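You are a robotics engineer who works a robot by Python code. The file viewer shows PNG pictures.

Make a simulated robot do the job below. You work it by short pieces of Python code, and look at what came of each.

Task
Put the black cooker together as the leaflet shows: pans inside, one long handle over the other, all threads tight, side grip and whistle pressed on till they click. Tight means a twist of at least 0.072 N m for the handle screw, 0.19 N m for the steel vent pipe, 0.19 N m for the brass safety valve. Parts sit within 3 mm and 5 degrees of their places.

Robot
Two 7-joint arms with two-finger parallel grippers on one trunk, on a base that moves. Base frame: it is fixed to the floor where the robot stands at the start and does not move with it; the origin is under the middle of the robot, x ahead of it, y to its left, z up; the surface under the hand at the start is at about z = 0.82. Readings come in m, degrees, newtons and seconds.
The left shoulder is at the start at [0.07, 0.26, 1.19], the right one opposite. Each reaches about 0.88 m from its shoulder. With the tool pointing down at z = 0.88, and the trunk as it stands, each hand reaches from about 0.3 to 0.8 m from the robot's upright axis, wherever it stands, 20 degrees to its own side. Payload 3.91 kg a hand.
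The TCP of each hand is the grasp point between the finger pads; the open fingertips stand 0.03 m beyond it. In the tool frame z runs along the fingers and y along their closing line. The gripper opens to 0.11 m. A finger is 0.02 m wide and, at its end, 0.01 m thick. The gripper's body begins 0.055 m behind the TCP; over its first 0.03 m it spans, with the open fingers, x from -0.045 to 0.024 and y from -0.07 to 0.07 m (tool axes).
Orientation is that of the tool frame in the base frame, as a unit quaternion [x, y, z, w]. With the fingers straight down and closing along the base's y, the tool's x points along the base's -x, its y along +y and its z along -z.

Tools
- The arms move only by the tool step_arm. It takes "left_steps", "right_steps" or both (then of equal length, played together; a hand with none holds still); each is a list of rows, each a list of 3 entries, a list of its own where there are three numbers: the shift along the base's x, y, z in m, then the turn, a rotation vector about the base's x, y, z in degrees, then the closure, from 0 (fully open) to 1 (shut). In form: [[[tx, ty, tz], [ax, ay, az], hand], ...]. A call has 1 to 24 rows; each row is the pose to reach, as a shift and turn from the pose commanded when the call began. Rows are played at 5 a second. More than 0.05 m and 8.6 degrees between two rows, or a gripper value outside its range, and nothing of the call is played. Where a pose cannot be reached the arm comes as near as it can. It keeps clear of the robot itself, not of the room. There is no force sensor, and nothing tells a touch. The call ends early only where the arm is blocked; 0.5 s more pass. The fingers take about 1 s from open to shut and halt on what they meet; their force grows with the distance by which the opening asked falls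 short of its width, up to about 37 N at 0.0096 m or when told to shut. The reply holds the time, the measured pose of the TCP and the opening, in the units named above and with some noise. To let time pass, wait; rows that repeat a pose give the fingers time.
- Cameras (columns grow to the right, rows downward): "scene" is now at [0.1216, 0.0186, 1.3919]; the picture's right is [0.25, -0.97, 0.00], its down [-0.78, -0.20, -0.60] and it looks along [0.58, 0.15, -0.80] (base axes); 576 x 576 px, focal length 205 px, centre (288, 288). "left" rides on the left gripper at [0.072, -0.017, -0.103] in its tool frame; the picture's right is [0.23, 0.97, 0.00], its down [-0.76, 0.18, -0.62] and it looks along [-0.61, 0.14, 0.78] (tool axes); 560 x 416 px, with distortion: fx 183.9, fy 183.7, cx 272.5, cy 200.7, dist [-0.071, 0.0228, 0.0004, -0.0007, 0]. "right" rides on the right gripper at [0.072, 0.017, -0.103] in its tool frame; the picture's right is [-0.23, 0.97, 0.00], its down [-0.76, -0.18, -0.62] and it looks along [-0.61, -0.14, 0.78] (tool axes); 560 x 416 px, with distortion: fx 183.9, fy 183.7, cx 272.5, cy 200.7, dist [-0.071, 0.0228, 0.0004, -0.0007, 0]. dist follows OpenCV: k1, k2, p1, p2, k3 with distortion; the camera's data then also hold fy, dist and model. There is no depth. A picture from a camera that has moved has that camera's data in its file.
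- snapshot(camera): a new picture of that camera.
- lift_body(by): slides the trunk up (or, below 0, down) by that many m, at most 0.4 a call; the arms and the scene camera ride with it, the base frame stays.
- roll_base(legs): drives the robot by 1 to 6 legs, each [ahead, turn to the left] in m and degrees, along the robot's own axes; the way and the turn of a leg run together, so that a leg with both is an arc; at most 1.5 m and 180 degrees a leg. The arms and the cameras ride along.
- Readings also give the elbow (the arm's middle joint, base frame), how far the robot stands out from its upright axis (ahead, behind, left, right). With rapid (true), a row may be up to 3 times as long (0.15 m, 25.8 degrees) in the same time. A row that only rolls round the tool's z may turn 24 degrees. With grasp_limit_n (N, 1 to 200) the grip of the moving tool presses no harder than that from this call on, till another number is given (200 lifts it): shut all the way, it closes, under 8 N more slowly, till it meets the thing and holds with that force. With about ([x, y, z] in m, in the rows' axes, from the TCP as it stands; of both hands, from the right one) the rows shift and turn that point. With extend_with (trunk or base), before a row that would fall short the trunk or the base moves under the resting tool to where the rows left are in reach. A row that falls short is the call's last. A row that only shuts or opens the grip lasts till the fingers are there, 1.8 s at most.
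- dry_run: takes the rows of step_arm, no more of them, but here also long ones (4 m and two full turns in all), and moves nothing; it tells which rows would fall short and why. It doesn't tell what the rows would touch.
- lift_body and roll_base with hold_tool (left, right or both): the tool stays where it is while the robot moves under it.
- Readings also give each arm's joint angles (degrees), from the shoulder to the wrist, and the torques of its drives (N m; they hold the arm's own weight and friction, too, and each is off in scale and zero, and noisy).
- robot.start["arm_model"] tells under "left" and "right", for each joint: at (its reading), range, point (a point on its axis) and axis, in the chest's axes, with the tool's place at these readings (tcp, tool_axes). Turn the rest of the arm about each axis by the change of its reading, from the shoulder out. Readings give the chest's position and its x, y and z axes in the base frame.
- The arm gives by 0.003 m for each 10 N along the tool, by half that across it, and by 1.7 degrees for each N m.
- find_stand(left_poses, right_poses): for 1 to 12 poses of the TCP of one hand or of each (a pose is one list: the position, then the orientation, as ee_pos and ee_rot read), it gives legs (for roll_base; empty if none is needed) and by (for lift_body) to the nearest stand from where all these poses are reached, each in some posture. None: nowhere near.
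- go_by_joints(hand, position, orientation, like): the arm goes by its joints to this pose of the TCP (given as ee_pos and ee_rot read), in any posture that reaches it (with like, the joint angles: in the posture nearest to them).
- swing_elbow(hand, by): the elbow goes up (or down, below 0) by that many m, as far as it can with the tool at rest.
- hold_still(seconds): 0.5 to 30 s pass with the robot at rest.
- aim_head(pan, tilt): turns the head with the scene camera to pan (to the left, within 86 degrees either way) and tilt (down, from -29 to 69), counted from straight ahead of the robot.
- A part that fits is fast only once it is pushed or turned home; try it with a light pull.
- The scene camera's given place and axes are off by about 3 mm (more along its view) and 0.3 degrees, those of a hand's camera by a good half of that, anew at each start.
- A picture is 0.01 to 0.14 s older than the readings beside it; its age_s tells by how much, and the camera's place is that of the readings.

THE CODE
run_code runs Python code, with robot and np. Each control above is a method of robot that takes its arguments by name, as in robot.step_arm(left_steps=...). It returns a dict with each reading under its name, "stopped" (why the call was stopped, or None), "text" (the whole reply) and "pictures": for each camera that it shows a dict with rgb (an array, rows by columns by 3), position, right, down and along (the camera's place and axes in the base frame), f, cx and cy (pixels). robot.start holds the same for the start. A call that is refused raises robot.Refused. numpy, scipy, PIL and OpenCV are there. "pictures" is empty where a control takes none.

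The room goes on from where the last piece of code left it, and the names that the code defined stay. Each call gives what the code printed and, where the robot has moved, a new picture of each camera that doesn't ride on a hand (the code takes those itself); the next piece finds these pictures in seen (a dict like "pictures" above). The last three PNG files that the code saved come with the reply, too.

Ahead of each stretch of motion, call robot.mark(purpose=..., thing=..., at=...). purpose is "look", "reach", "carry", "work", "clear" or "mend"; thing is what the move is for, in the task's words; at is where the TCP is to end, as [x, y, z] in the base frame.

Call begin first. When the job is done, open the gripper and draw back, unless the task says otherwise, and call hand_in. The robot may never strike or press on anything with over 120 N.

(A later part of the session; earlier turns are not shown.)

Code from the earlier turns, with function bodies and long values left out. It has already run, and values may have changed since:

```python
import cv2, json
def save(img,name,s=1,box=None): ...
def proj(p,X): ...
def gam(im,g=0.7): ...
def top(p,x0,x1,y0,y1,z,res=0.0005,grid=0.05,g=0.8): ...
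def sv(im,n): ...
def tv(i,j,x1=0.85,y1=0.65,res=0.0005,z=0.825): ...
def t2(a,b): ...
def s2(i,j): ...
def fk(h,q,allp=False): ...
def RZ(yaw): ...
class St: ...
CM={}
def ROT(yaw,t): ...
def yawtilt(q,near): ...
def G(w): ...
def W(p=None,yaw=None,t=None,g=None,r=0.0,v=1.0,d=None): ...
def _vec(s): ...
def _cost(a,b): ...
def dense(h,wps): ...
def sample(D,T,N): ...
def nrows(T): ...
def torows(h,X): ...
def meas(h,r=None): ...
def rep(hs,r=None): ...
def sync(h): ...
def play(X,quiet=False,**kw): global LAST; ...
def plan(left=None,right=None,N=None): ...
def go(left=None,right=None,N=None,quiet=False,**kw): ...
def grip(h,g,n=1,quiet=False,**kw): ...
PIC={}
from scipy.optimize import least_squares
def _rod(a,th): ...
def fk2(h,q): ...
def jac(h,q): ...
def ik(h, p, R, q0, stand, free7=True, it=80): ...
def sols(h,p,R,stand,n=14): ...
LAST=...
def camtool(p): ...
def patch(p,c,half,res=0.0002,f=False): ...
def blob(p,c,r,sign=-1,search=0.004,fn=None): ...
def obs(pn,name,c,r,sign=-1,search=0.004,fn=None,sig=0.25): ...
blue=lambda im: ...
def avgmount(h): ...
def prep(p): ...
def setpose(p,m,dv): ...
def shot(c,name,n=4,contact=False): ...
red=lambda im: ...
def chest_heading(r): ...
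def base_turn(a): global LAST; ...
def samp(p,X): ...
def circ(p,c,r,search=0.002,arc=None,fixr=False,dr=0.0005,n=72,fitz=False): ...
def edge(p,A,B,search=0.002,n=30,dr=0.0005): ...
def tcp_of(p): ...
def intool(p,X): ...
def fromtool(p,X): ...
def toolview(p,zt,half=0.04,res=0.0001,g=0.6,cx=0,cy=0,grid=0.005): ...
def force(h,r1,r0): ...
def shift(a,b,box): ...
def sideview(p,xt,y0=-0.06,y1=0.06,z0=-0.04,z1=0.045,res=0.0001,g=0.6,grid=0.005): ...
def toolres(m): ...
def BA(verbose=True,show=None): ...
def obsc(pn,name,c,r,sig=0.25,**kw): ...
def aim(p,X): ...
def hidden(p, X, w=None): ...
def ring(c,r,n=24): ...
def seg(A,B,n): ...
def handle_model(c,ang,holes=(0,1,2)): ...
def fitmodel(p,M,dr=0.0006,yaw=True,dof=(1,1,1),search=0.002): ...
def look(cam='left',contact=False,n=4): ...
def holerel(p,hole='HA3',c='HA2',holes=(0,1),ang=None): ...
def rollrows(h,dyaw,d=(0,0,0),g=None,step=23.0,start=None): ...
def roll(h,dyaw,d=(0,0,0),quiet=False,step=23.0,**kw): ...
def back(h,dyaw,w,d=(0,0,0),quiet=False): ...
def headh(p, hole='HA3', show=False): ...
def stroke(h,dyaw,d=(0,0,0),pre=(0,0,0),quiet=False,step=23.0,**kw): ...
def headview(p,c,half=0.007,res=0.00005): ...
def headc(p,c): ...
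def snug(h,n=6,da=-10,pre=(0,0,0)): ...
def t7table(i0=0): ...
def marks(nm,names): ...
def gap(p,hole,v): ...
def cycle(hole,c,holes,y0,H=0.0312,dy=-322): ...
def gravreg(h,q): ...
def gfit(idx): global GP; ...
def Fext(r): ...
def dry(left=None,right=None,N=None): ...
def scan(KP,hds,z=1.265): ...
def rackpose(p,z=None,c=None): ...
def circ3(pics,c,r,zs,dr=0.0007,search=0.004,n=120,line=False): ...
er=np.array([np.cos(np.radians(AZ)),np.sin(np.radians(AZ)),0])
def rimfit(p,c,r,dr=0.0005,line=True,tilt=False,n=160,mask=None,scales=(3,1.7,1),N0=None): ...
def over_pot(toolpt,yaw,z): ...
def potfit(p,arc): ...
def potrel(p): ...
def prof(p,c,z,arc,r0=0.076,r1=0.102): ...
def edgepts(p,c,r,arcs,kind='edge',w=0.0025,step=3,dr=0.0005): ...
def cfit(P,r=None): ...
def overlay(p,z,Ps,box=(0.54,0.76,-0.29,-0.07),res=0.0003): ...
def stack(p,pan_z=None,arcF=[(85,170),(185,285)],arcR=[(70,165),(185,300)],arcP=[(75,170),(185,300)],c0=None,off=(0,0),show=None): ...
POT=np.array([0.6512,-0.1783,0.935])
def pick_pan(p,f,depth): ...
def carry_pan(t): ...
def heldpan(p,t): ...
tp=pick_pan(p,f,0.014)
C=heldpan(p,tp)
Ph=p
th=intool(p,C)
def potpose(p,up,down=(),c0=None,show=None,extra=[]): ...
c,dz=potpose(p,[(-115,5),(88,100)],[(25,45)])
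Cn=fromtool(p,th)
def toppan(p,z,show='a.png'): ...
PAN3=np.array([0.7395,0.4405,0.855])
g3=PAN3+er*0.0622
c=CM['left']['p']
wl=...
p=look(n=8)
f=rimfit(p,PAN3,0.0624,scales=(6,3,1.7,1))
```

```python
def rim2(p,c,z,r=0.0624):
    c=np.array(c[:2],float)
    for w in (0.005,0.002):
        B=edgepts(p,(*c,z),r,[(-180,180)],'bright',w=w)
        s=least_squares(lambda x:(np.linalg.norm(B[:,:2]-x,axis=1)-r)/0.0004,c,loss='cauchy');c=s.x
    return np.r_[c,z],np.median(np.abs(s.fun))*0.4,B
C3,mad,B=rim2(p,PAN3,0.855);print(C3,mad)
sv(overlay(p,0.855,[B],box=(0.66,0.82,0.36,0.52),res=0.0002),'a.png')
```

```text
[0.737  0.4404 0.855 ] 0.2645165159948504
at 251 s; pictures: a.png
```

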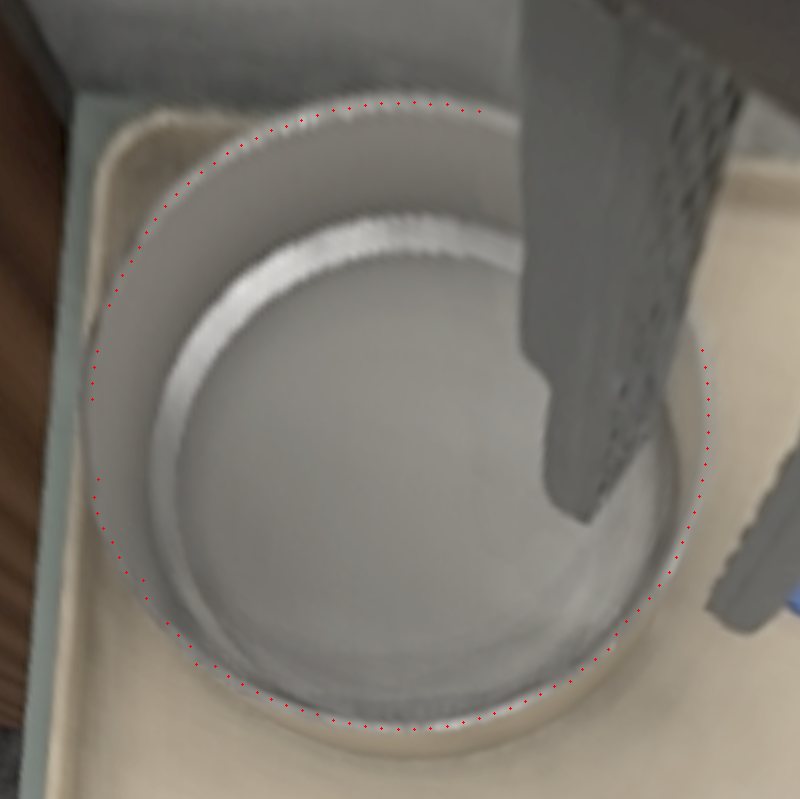

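```python
g=C3+er*0.0621;a=aim(p,[g[0],g[1],0.855+0.016])
go(left=[W([a[0],a[1],a[2]+0.025],r=0.005,v=0.6),W(a,v=0.4)],quiet=True)
q=look();Cq,mad,B=rim2(q,C3,0.855);t=intool(q,Cq);print(t,mad);assert abs(t[1]-0.062)<0.005 and abs(t[0])<0.005
grip('left',1.0);assert 0.001<LAST['left_opening']<0.005
q=look();Cq,mad,B=rim2(q,Cq,0.855);tp=intool(q,Cq);print(tp,mad)
carry_pan(tp)
p=look(n=8);print(p['name']);C=heldpan(p,tp);c,dz=potpose(p,[(-45,-5),(80,115)],[(25,55)],show='a.png');print('held-pot',(C[:2]-c)*1e3,C[2]-dz)
```

```text
[0.0023 0.0635 0.0174] 0.43659353636292536
left p [0.7016 0.3886 0.8722] err mm [ 0.8 -0.2 -0.1] yaw -35.0 (-0.02) tilt [0. 0.] open 0.0017 
   q [88.8, 63.3, -120.4, 62.9, -61.1, 13.2, 83.3] tq [15.95, -0.18, 4.89, -1.43, -0.05, 0.04, 0.24] elb [0.487, 0.4203, 1.2375]
   t 252.9 chest [-0.0004, -0.0002, 1.2578] stopped None
[0.0039 0.0625 0.0172] 0.676243974740226
22 rows: every row is in reach
left p [ 0.6519 -0.117   0.9913] err mm [ 0.5 -0.3 -1.9] yaw -184.5 (0.23) tilt [-0.24 -0.22] open 0.0016 
   q [103.0, 9.5, -123.6, 65.9, -65.5, 24.0, -11.6] tq [24.5, -0.62, 5.34, -2.53, 0.23, -0.03, 0.29] elb [0.5275, 0.0793, 1.3274]
   t 258.0 chest [-0.0003, -0.0001, 1.2574] stopped None
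L81
held pan [ 0.6499 -0.178   0.9744] mad 0.07 n 64 tilt [1.05 1.36] tool [0.003  0.0613 0.0171]
pot [ 0.6513 -0.1779] dz 0.0 mad 0.09 n 48
held-pot [-1.4397 -0.1341] 0.9743807888485642
at 258 s; pictures: scene, a.png
```

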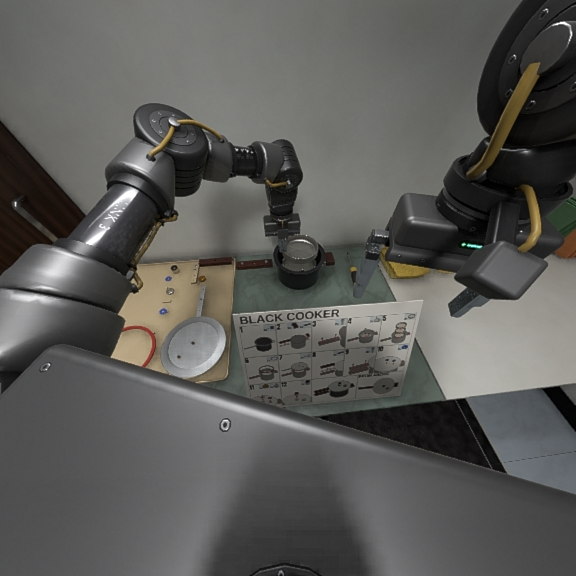

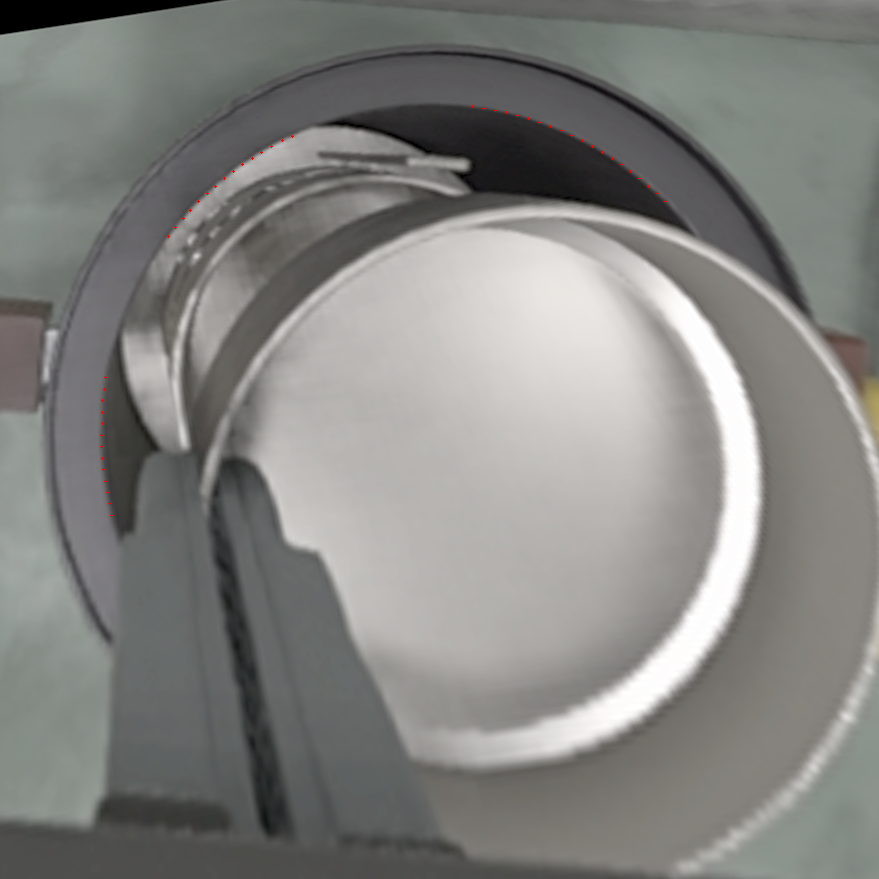

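```python
Ph=p;th=intool(p,C)
go(left=[W(d=[0.0012,-0.0002,-0.012],v=0.4,r=0.004),W(d=[0,0,0.9235-(C[2]-dz)+0.012],v=0.4)],quiet=True)
p=look(n=8);c,dz=potpose(p,[(-115,5),(88,105)],[(25,45)],show='a.png');Cn=fromtool(p,th);e=Cn[:2]-c;print('held-pot',e*1e3,'rim z',Cn[2]-dz)
assert np.linalg.norm(e)<0.003
go(left=[W(d=[-e[0]*0.8-0.0002,-e[1]*0.8-0.0002,-0.0012],v=0.06),W(d=[0,0,0.918-(Cn[2]-dz)+0.0012],v=0.08)]);print(Fext(LAST))
p=look(n=8);c,dz=potpose(p,[(-115,5),(88,105)],[(25,45)]);Cn=fromtool(p,th);print('held-pot',(Cn[:2]-c)*1e3,'rim z',Cn[2]-dz,shift(Ph,p,(330,130,410,225)))
```

```text
pot [ 0.651  -0.1789] dz -1.4 mad 0.07 n 73
held-pot [0.0755 1.2449] rim z 0.9264962892206384
left p [ 0.6541 -0.117   0.934 ] err mm [1.7 1.1 0.1] yaw -184.5 (0.23) tilt [-0.23 -0.11] open 0.0016 
   q [96.8, 8.4, -124.8, 61.9, -62.0, 21.2, -12.7] tq [24.56, -0.86, 4.8, -2.68, 0.07, -0.12, 0.28] elb [0.5275, 0.0734, 1.2839]
   t 260.3 chest [-0.0006, -0.0005, 1.2574] stopped None
(array([0.5567, 0.1456, 0.135 ]), np.float64(0.04465162476981327))
pot [ 0.6516 -0.1771] dz 0.0 mad 0.03 n 74
held-pot [ 0.2408 -0.7559] rim z 0.9169819493899263 [0.03 0.01]
at 260 s; pictures: scene, a.png
```

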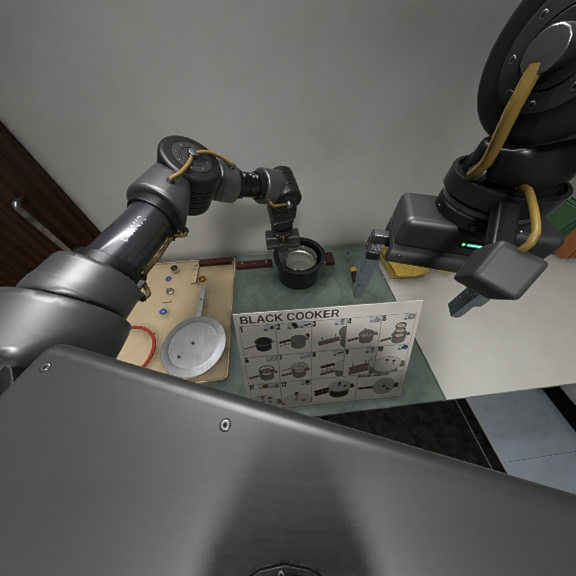

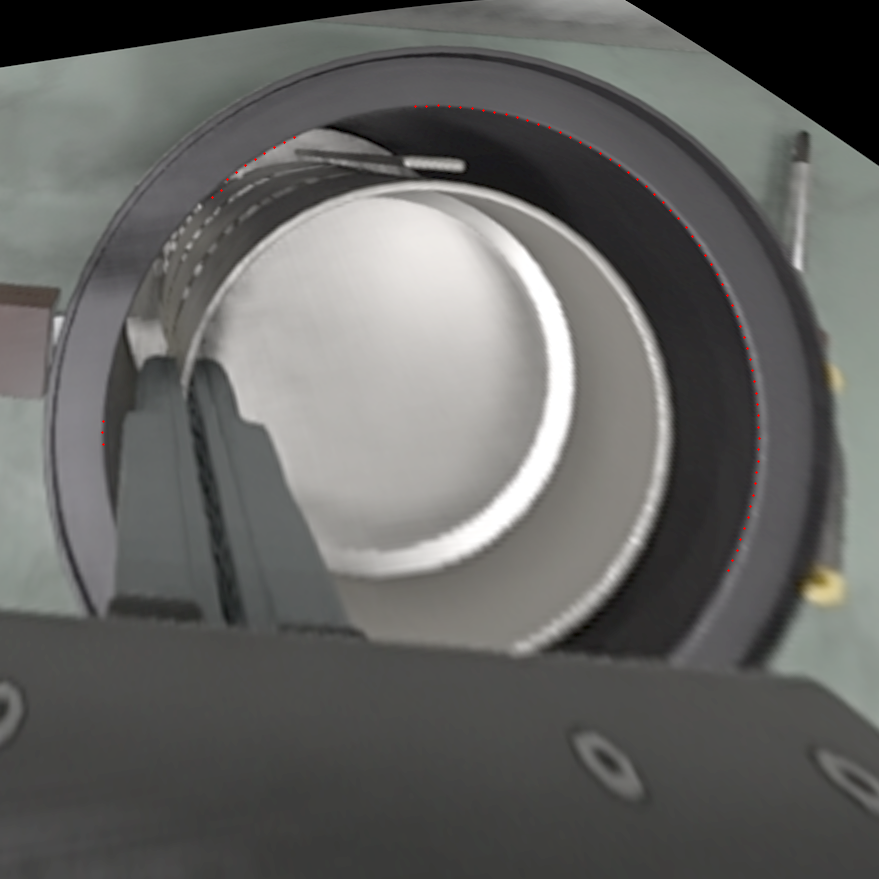

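```python
go(left=[W(d=[0,0.0002,-0.0008],v=0.05)]);print(Fext(LAST))
robot.mark(purpose='clear',thing='pan',at=[0.653,-0.12,0.99])
grip('left',G(0.006),quiet=True)
c=CM['left']['p'];go(left=[W([c[0],c[1],c[2]+0.02],v=0.3,r=0.004),W([c[0],c[1],0.995],v=0.7)],quiet=True)
p=look(n=8);toppan(p,0.918);Pstack=p
def redpts(p,c,r,arcs,sign,w=0.003,step=3):
    P=[]
    for a0,a1 in arcs:
        for a in np.radians(np.arange(a0,a1,step)):
            e=np.array([np.cos(a),np.sin(a),0]);off=np.arange(-w,w,0.00005);X=np.array(c)+np.outer(r+off,e)
            if hidden(p,X[[0,-1]]).any(): continue
            f=lambda Y:(lambda s:s[:,0]-s[:,1])(samp(p,Y));g=sign*(f(X+e*0.0005)-f(X-e*0.0005));k=g.argmax()
            if 0<k<len(g)-1 and g[k]>1.5: P.append(X[k])
    return np.array(P)
def cfit(P,r=None,c0=None):
    if c0 is None:
        A=np.c_[2*P[:,:2],np.ones(len(P))];c0=POT[:2] if np.linalg.norm(P.mean(0)[:2]-POT[:2])<0.12 else np.linalg.lstsq(A,(P[:,:2]**2).sum(1),rcond=None)[0][:2]
    s=least_squares(lambda x:(np.linalg.norm(P[:,:2]-x[:2],axis=1)-(r or x[2]))/0.0002,np.r_[c0,np.median(np.linalg.norm(P[:,:2]-c0,axis=1))],loss='cauchy');res=s.fun*0.2
    return np.round(s.x[:2],4),round(r or s.x[2],4),'mad %.2f n %d'%(np.median(np.abs(res)),len(P))
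for n in ['L0','L56','L57','L63','L64']:
    q=PIC[n]
    for z in [0.835,0.838]:
        print(n,z,'cam',q['position'],'outer',cfit(redpts(q,(0.4256,0.4293,z),0.0935,[(-180,180)],-1)),'inner',cfit(redpts(q,(0.4256,0.4293,z),0.0835,[(-180,180)],1)))
save(gam(PIC['L66']['rgb'],0.7),'b.png',10,(0,160,80,260))
```

```text
left p [ 0.6542 -0.117   0.9338] err mm [1.8 0.9 0.7] yaw -184.7 (-0.00) tilt [-0.34  0.01] open 0.0016 
   q [96.7, 8.3, -124.9, 61.5, -62.0, 21.6, -12.9] tq [22.78, -1.71, 3.72, -1.61, 0.0, 0.08, 0.12] elb [0.5286, 0.0743, 1.2849]
   t 260.8 chest [-0.0008, -0.0004, 1.2575] stopped None
(array([-0.5657,  0.3019, -3.3136]), np.float64(-0.11538999433882144))
pot [ 0.6509 -0.1781] dz -0.4 mad 0.05 n 94
pan-pot at given z [ 0.0862 -0.6262] (np.float64(0.0624), 'mad 0.12 n 93')  by radius [ 0.0862 -0.6262] z 0.918
L0 0.835 cam [0.4116 0.3346 1.2314] outer (array([0.4252, 0.43  ]), np.float64(0.0937), 'mad 0.09 n 116') inner (array([0.4247, 0.4296]), np.float64(0.0826), 'mad 0.38 n 116')
L0 0.838 cam [0.4116 0.3346 1.2314] outer (array([0.4251, 0.4293]), np.float64(0.0929), 'mad 0.09 n 116') inner (array([0.4246, 0.4289]), np.float64(0.082), 'mad 0.35 n 115')
L56 0.835 cam [0.4101 0.4422 1.0914] outer (array([0.4255, 0.4292]), np.float64(0.0944), 'mad 0.07 n 82') inner (array([0.4254, 0.4292]), np.float64(0.0833), 'mad 0.12 n 85')
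L56 0.838 cam [0.4101 0.4422 1.0914] outer (array([0.4254, 0.4294]), np.float64(0.0933), 'mad 0.07 n 81') inner (array([0.4252, 0.4293]), np.float64(0.0823), 'mad 0.12 n 85')
L57 0.835 cam [0.4087 0.4392 1.03  ] outer (array([0.4249, 0.4301]), np.float64(0.0945), 'mad 0.08 n 66') inner (array([0.4246, 0.4299]), np.float64(0.0831), 'mad 0.13 n 74')
L57 0.838 cam [0.4087 0.4392 1.03  ] outer (array([0.4246, 0.4303]), np.float64(0.0931), 'mad 0.08 n 67') inner (array([0.4244, 0.43  ]), np.float64(0.0819), 'mad 0.14 n 54')
L63 0.835 cam [0.5014 0.4165 1.0261] outer (array([0.4237, 0.4303]), np.float64(0.0951), 'mad 0.05 n 42') inner (array([0.4254, 0.4299]), np.float64(0.0834), 'mad 0.05 n 39')
L63 0.838 cam [0.5014 0.4165 1.0261] outer (array([0.4249, 0.4301]), np.float64(0.0936), 'mad 0.05 n 41') inner (array([0.4267, 0.4296]), np.float64(0.082), 'mad 0.06 n 39')
L64 0.835 cam [0.5013 0.4168 0.9785] outer (array([0.4233, 0.4308]), np.float64(0.0952), 'mad 0.04 n 37') inner (array([0.4255, 0.4303]), np.float64(0.0829), 'mad 0.04 n 35')
L64 0.838 cam [0.5013 0.4168 0.9785] outer (array([0.4249, 0.4305]), np.float64(0.0933), 'mad 0.04 n 37') inner (array([0.4273, 0.4299]), np.float64(0.081), 'mad 0.04 n 34')
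at 263 s; pictures: scene, a.png, b.png
```

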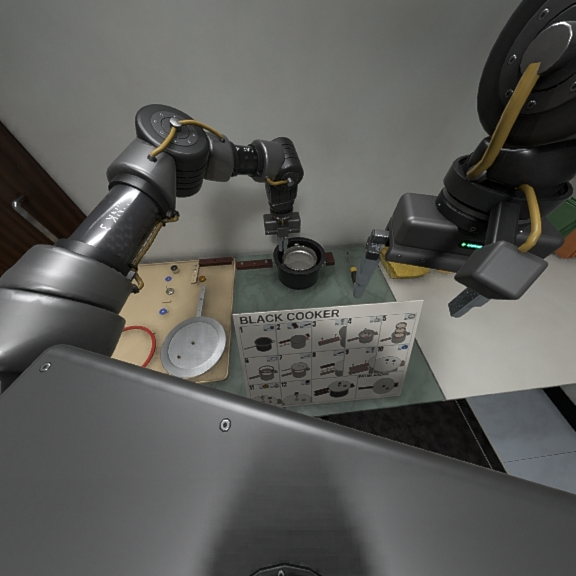

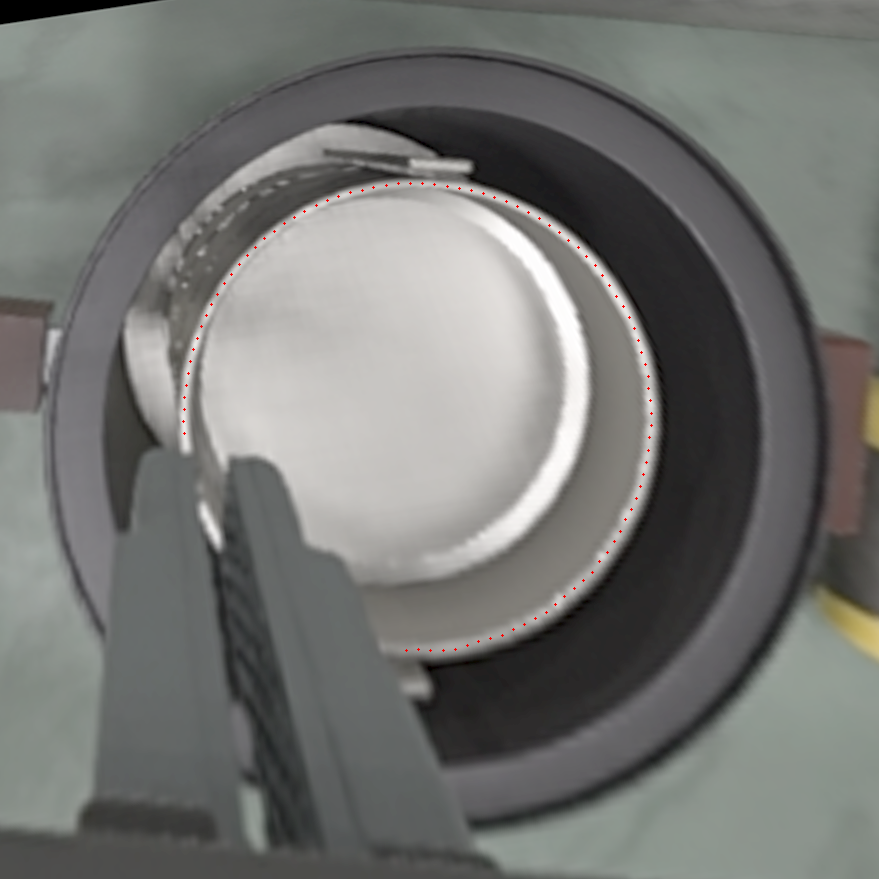

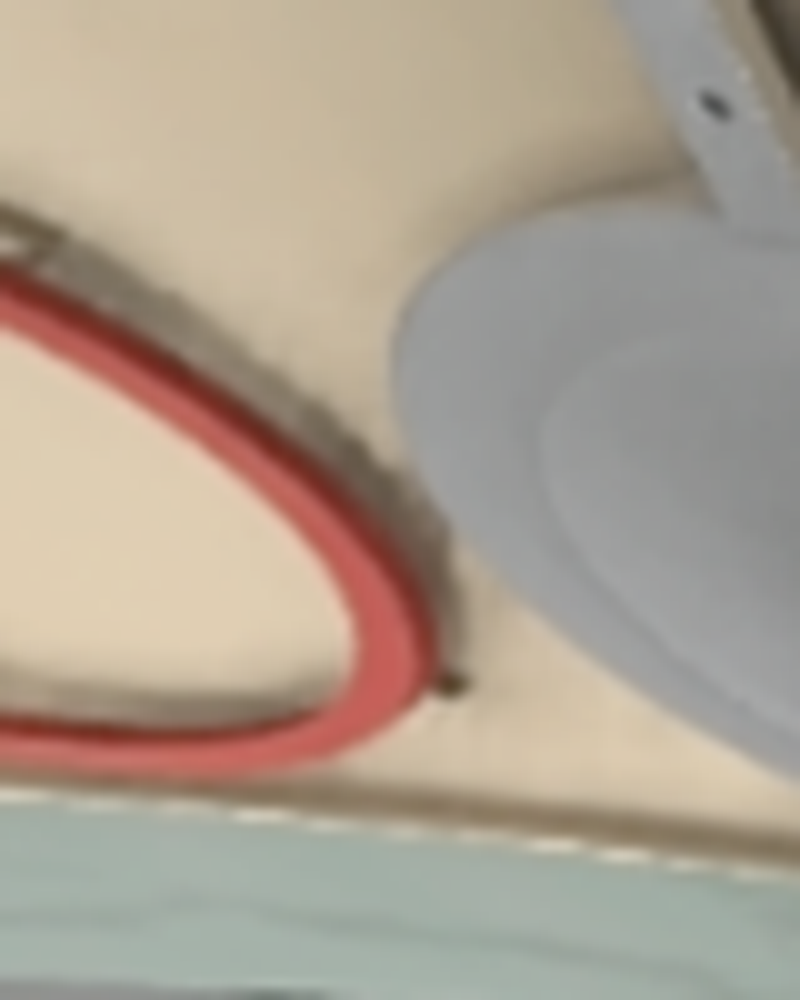

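```python
pS=look('scene');print(pS['name'],pS['position'],pS['along'])
save(gam(pS['rgb'],0.8),'a.png',1.6)
sv(top(pS,0.28,0.85,-0.32,0.58,0.835,res=0.0008),'b.png')
pL=look('left');save(gam(pL['rgb'],0.7),'c.png',1.8)
rep(['left','right'])
```

```text
S85 [ 0.1186 -0.0356  1.4613] [ 0.5867 -0.1107 -0.8022]
left p [ 0.6543 -0.1185  0.9947] err mm [ 1.9 -0.6 -0.3] yaw -184.7 (-0.00) tilt [-0.34  0.13] open 0.0054 
   q [102.8, 9.1, -123.0, 64.2, -66.7, 24.6, -13.0] tq [23.51, -1.47, 4.49, -2.82, 0.07, 0.15, 0.17] elb [0.5228, 0.0781, 1.3247]
right p [ 0.2328 -0.2125  1.2668] err mm [-0.7  2.1 -0.1] yaw -25.0 (-0.06) tilt [0. 0.] open 0.1101 
   q [129.6, 16.7, -70.5, 130.8, -83.7, 48.1, -146.3] tq [13.17, 0.25, 5.34, -5.01, 0.09, -0.02, -0.05] elb [0.1737, -0.4578, 1.5041]
   t 262.8 chest [-0.0002, -0.0005, 1.2574] stopped None
at 263 s; pictures: a.png, b.png, c.png
```

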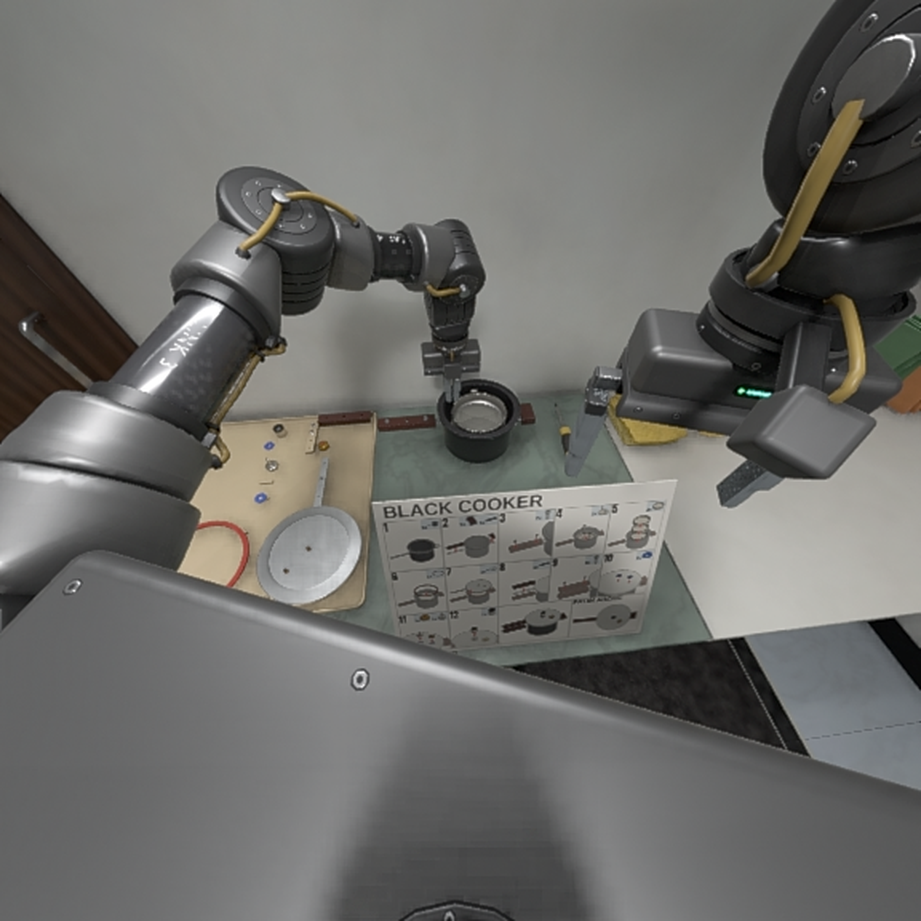

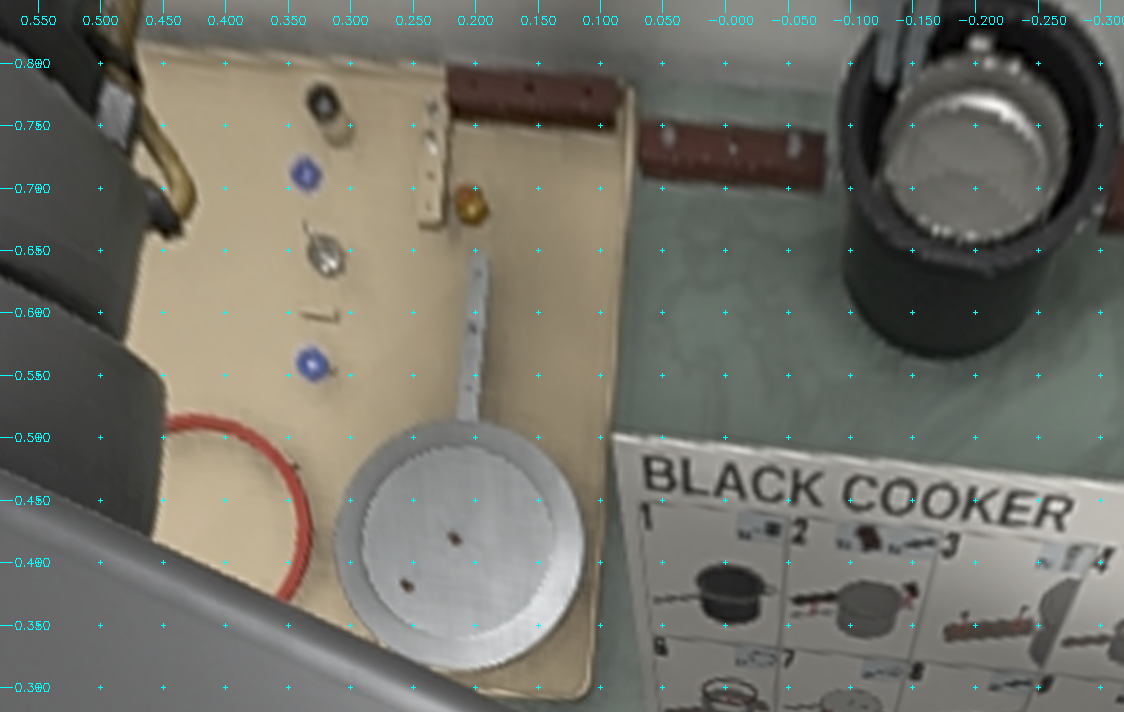

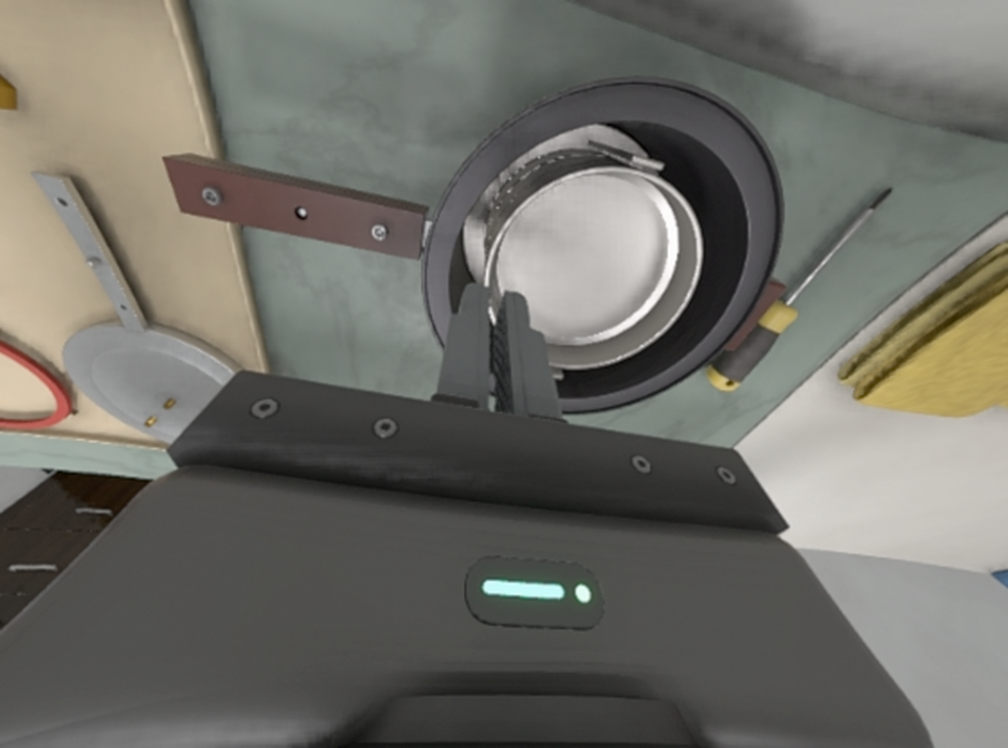

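```python
pR=look('right',n=12);save(gam(pR['rgb'],0.8),'a.png',2)
pS=look('scene',n=16);save(gam(pS['rgb'],0.8),'b.png',6,box=(225,290,430,420))
import os;print(os.listdir('.'))
```

```text
['now.json', '.link', '.new', 'a.png', '.mark', 'c.png', '.shown', 'printed.txt', 'pics', 'b.png']
at 263 s; pictures: a.png, b.png
```

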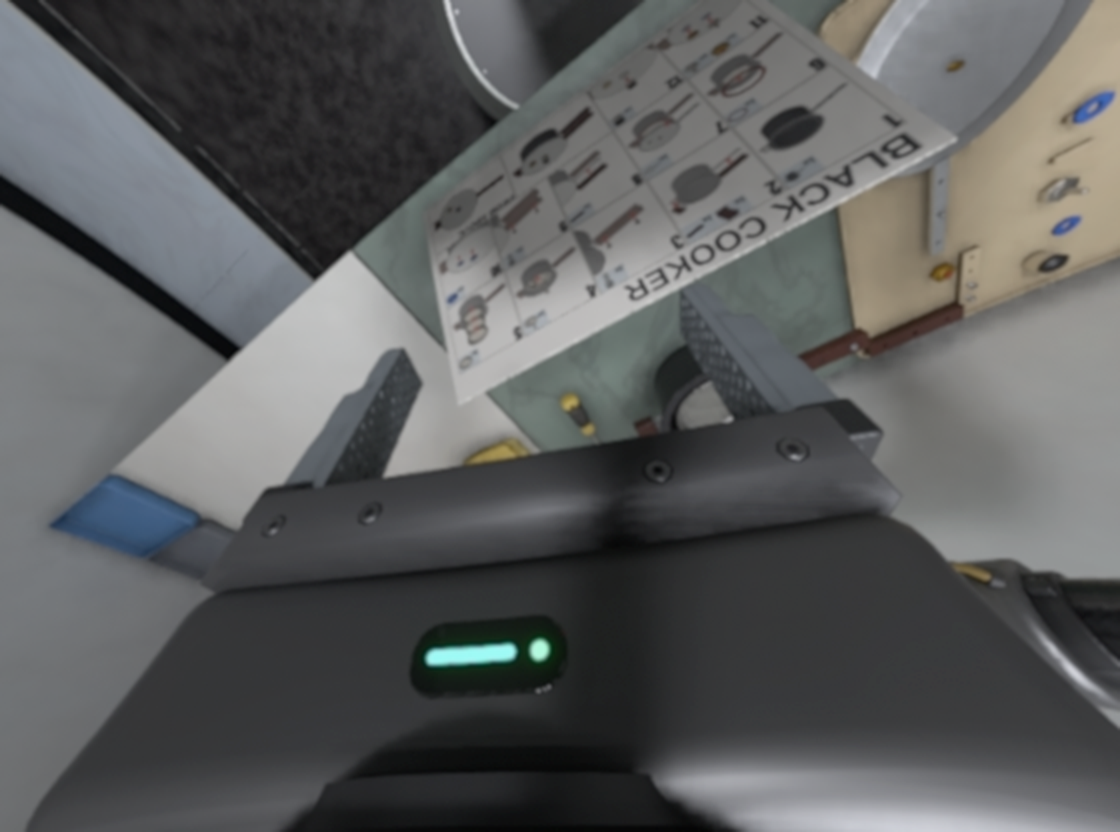

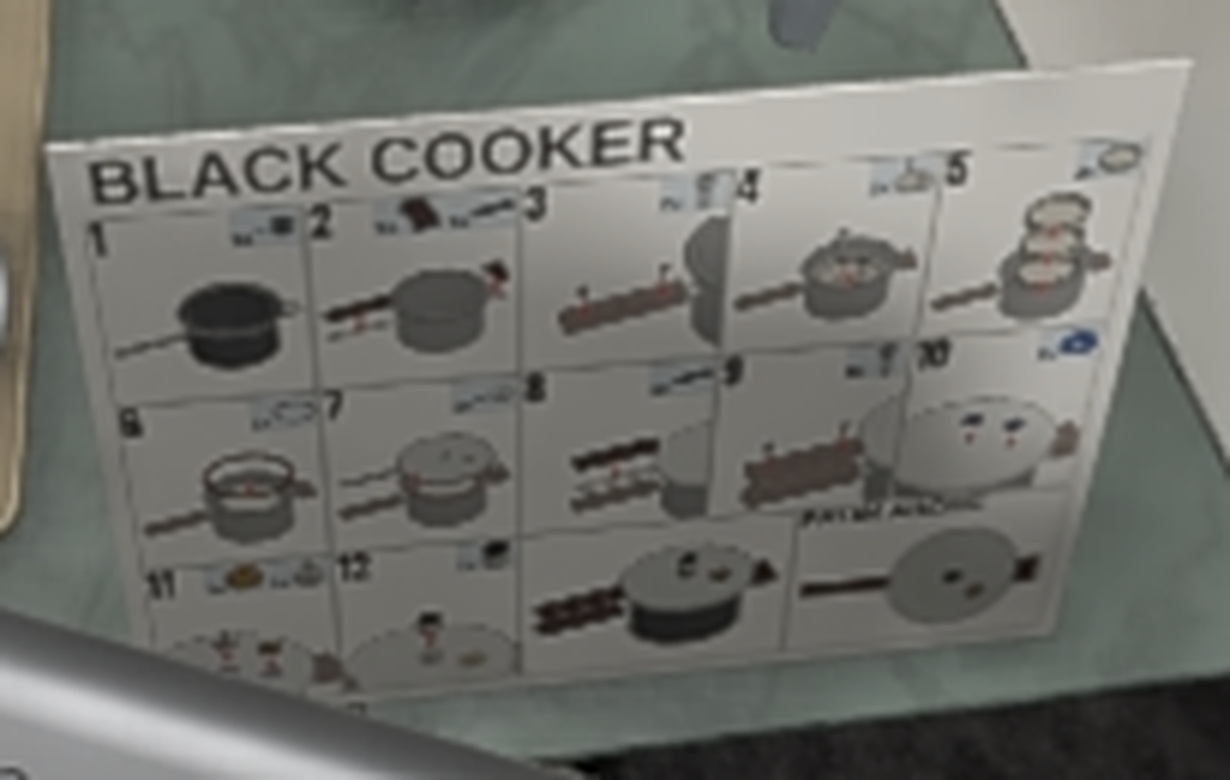

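```python
save(gam(PIC['S0']['rgb'],0.7),'a.png',1.6)
save(gam(PIC['R0']['rgb'],0.7),'b.png',1.8)
save(gam(PIC['L0']['rgb'],0.7),'c.png',1.8)
for k,p in PIC.items():
    if p['cam']=='left':
        t=tcp_of(p)
        if t[0]<0.6 and t[1]>0.1: print(k,np.round(t,3),round(p['cmd']['yaw']),np.round(p['position'],3),p['read']['left_opening'])
```

```text
L0 [0.484 0.352 1.129] 0 [0.412 0.335 1.231] 0.1103
L1 [0.58  0.265 1.07 ] -185 [0.653 0.276 1.173] 0.1103
L2 [0.595 0.262 0.859] -185 [0.669 0.273 0.962] 0.052
L3 [0.595 0.262 0.859] -185 [0.669 0.273 0.962] 0.0278
L56 [0.422 0.369 0.989] -94 [0.41  0.442 1.091] 0.0338
L57 [0.42  0.366 0.927] -95 [0.409 0.439 1.03 ] 0.0338
L58 [0.42  0.365 0.928] -95 [0.409 0.439 1.03 ] 0.0157
L59 [0.525 0.192 1.049] -164 [0.59  0.228 1.151] 0.0156
L63 [0.571 0.389 0.924] -35 [0.501 0.416 1.026] 0.0215
L64 [0.571 0.389 0.876] -35 [0.501 0.417 0.979] 0.0215
L65 [0.57  0.388 0.877] -35 [0.501 0.416 0.98 ] 0.0025
at 263 s; pictures: a.png, b.png, c.png
```

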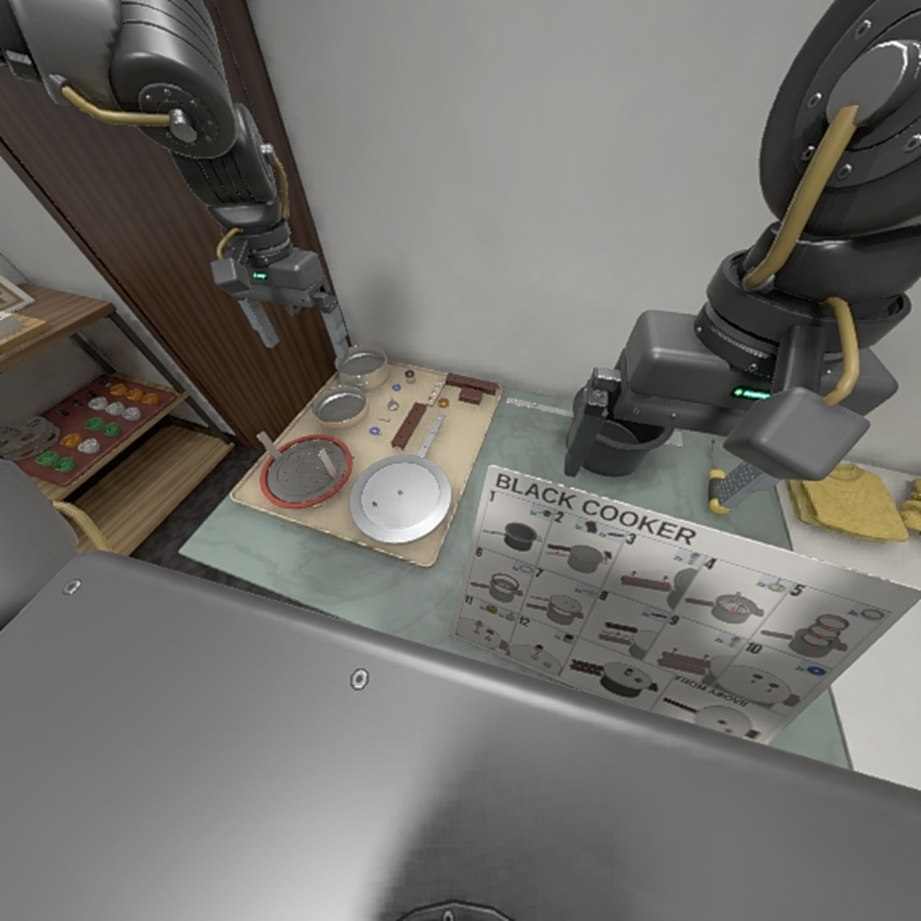

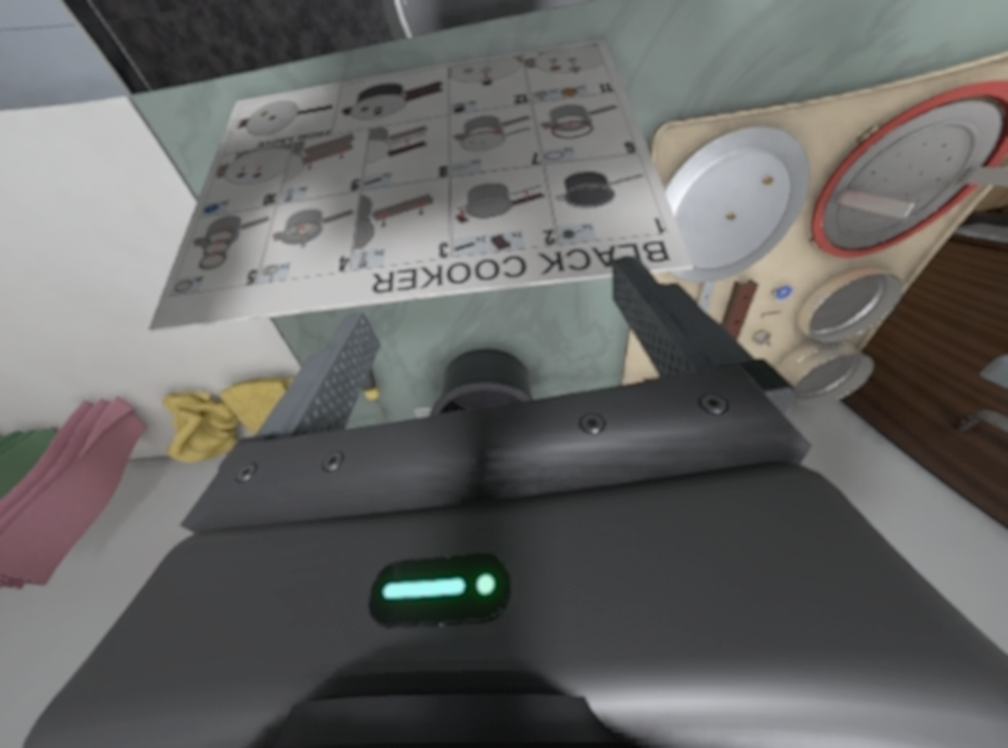

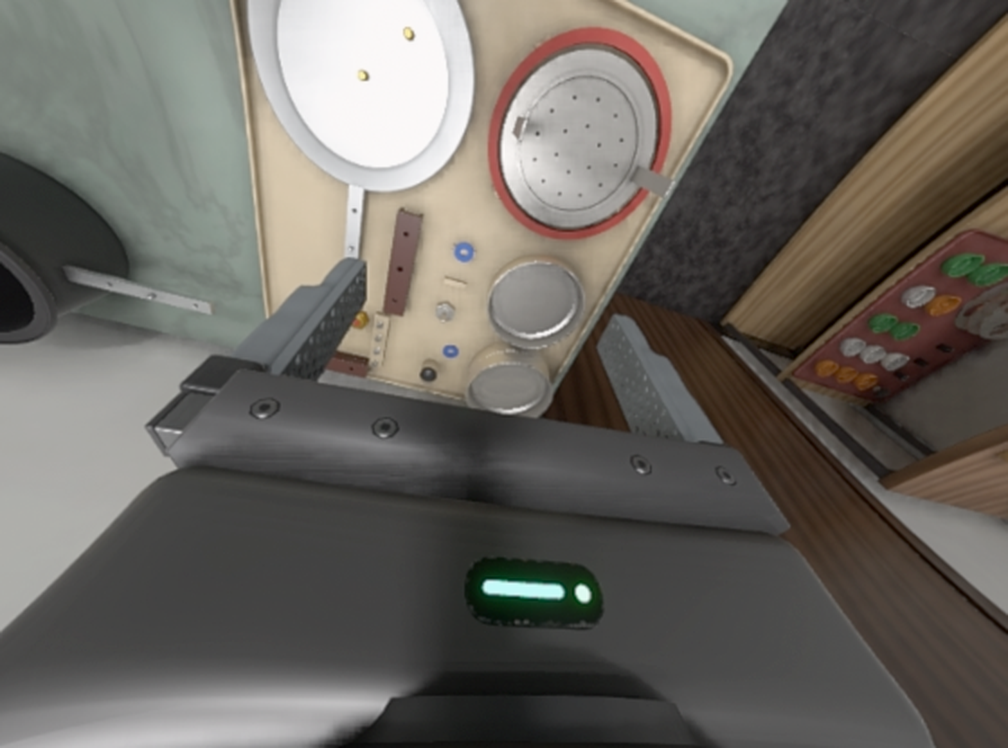

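```python
save(gam(PIC['L57']['rgb'],0.7),'a.png',2)
save(gam(PIC['L59']['rgb'],0.7),'b.png',2)
save(gam(pL['rgb'],0.45),'c.png',5,box=(225,30,450,240))
```

```text
at 263 s; pictures: a.png, b.png, c.png
```

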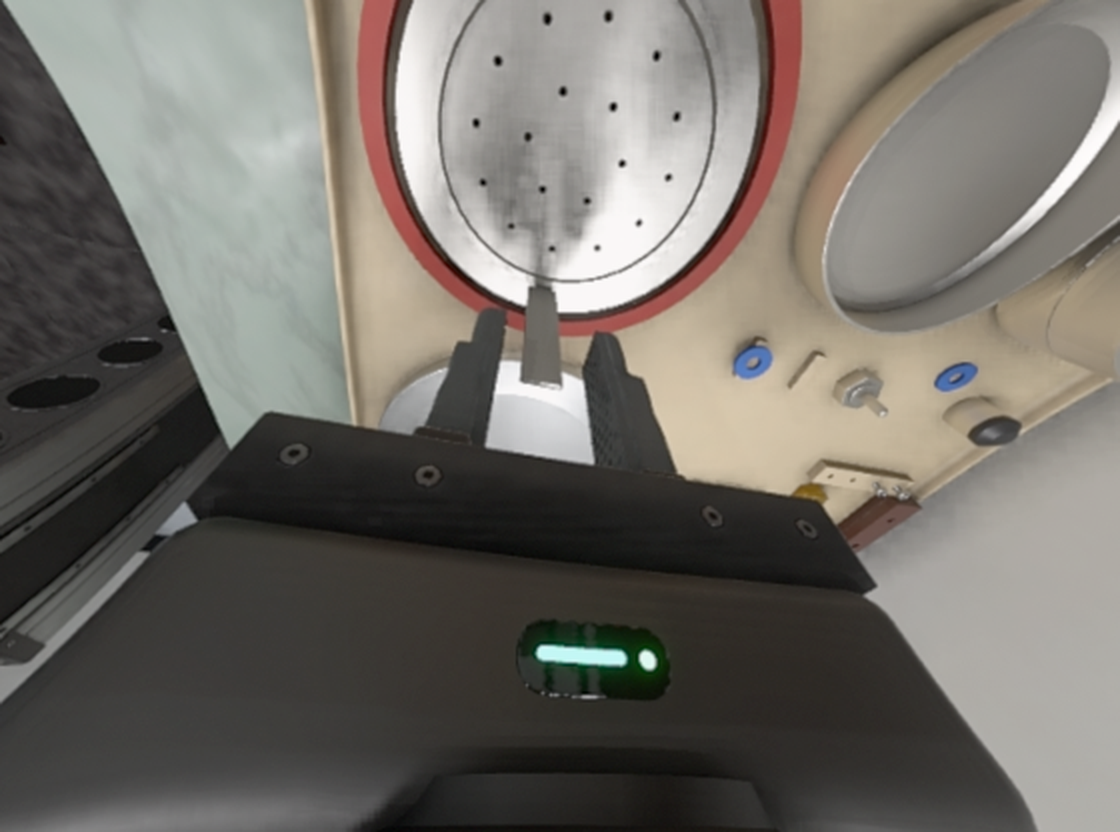

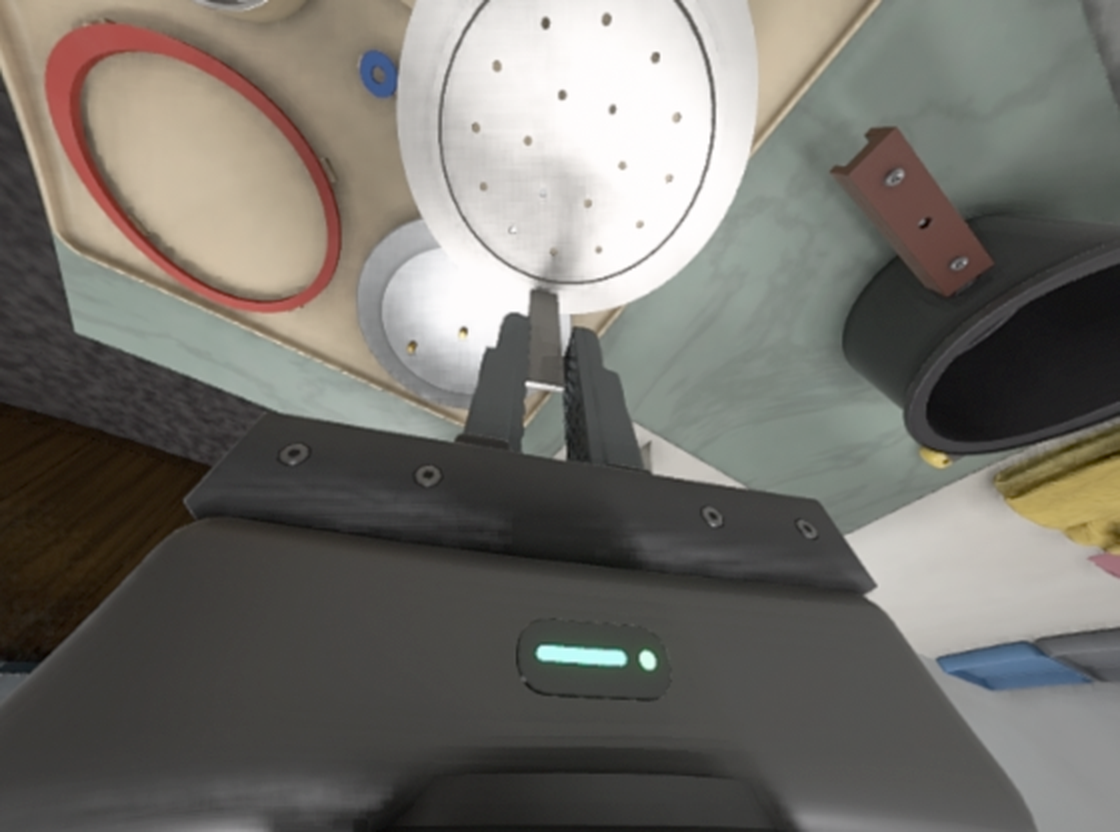

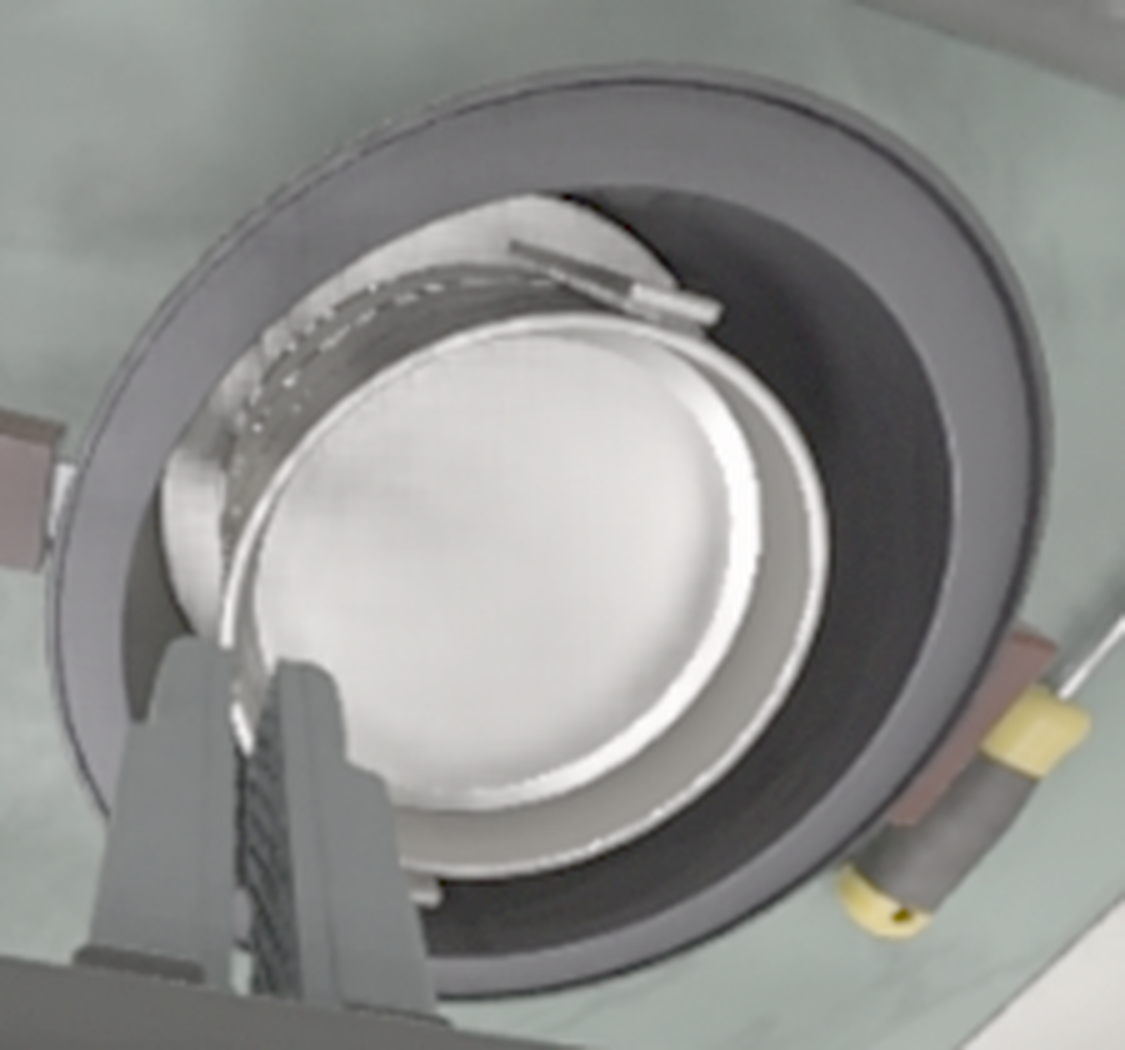

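```python
def polar(p,c,z,r0,r1,a0=-180,a1=180,res=0.0001,da=0.3,g=0.45):
    a=np.radians(np.arange(a0,a1,da));r=np.arange(r1,r0,-res)
    X=np.stack([c[0]+np.outer(r,np.cos(a)),c[1]+np.outer(r,np.sin(a)),np.full((len(r),len(a)),z)],-1)
    uv=proj(p,X.reshape(-1,3)).reshape(len(r),len(a),2).astype(np.float32)
    im=cv2.remap(p['rgbf'].astype(np.float32),uv[...,0],uv[...,1],cv2.INTER_CUBIC)
    im=gam(np.clip(im,0,255).astype(np.uint8),g).copy()
    for rr in np.arange(np.ceil(r0/0.005)*0.005,r1,0.005):
        j=int(round((r1-rr)/res));cv2.line(im,(0,j),(10,j),(0,255,255),1);cv2.putText(im,'%d'%round(rr*1e3),(12,j+4),0,0.4,(0,255,255),1)
    for aa in range(int(np.ceil(a0/30)*30),int(a1),30):
        i=int((aa-a0)/da);cv2.line(im,(i,0),(i,8),(0,255,255),1);cv2.putText(im,'%d'%aa,(i-10,20),0,0.4,(0,255,255),1)
    return im
for k in ['L%d'%i for i in range(59,87)]:
    if k in PIC: p=PIC[k];print(k,np.round(p['position']-[POT[0],POT[1],0.929],3),round(p['cmd']['yaw']))
```

```text
L59 [-0.062  0.406  0.222] -164
L60 [0.01  0.02  0.223] -184
L61 [0.013 0.011 0.195] -185
L62 [0.012 0.012 0.102] -185
L63 [-0.15   0.595  0.097] -35
L64 [-0.15   0.595  0.05 ] -35
L65 [-0.15   0.594  0.051] -35
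L66 [0.076 0.068 0.173] -185
L67 [0.079 0.071 0.062] -185
L68 [0.079 0.068 0.157] -185
L69 [0.012 0.016 0.129] -185
L70 [0.011 0.017 0.107] -185
L71 [-0.016  0.594  0.114] -35
L72 [-0.016  0.594  0.07 ] -35
L73 [-0.016  0.594  0.07 ] -35
L74 [0.075 0.073 0.166] -185
L75 [0.075 0.074 0.087] -185
L76 [0.077 0.072 0.082] -185
L77 [0.074 0.073 0.165] -185
L78 [-0.017  0.595  0.082] -35
L79 [-0.019  0.594  0.046] -35
L80 [-0.019  0.594  0.046] -35
L81 [0.073 0.073 0.165] -185
L82 [0.075 0.073 0.116] -185
L83 [0.076 0.074 0.108] -185
L84 [0.077 0.072 0.168] -185
L86 [0.077 0.072 0.168] -185
at 263 s; pictures: none, as the robot has not moved
```

```python
ims=[]
for k in ['L86','L67','L75','L62','L59']:
    p=PIC[k];im=polar(p,POT,0.929,0.078,0.104,res=0.00013);cv2.putText(im,k,(60,60),0,0.7,(255,255,0),2);ims.append(im)
sv(np.vstack(ims),'a.png')
save(gam(PIC['L67']['rgb'],0.45),'b.png',2.2,box=(0,0,560,300))
save(gam(PIC['L59']['rgb'],0.4),'c.png',7,box=(410,90,560,240))
```

```text
at 263 s; pictures: a.png, b.png, c.png
```

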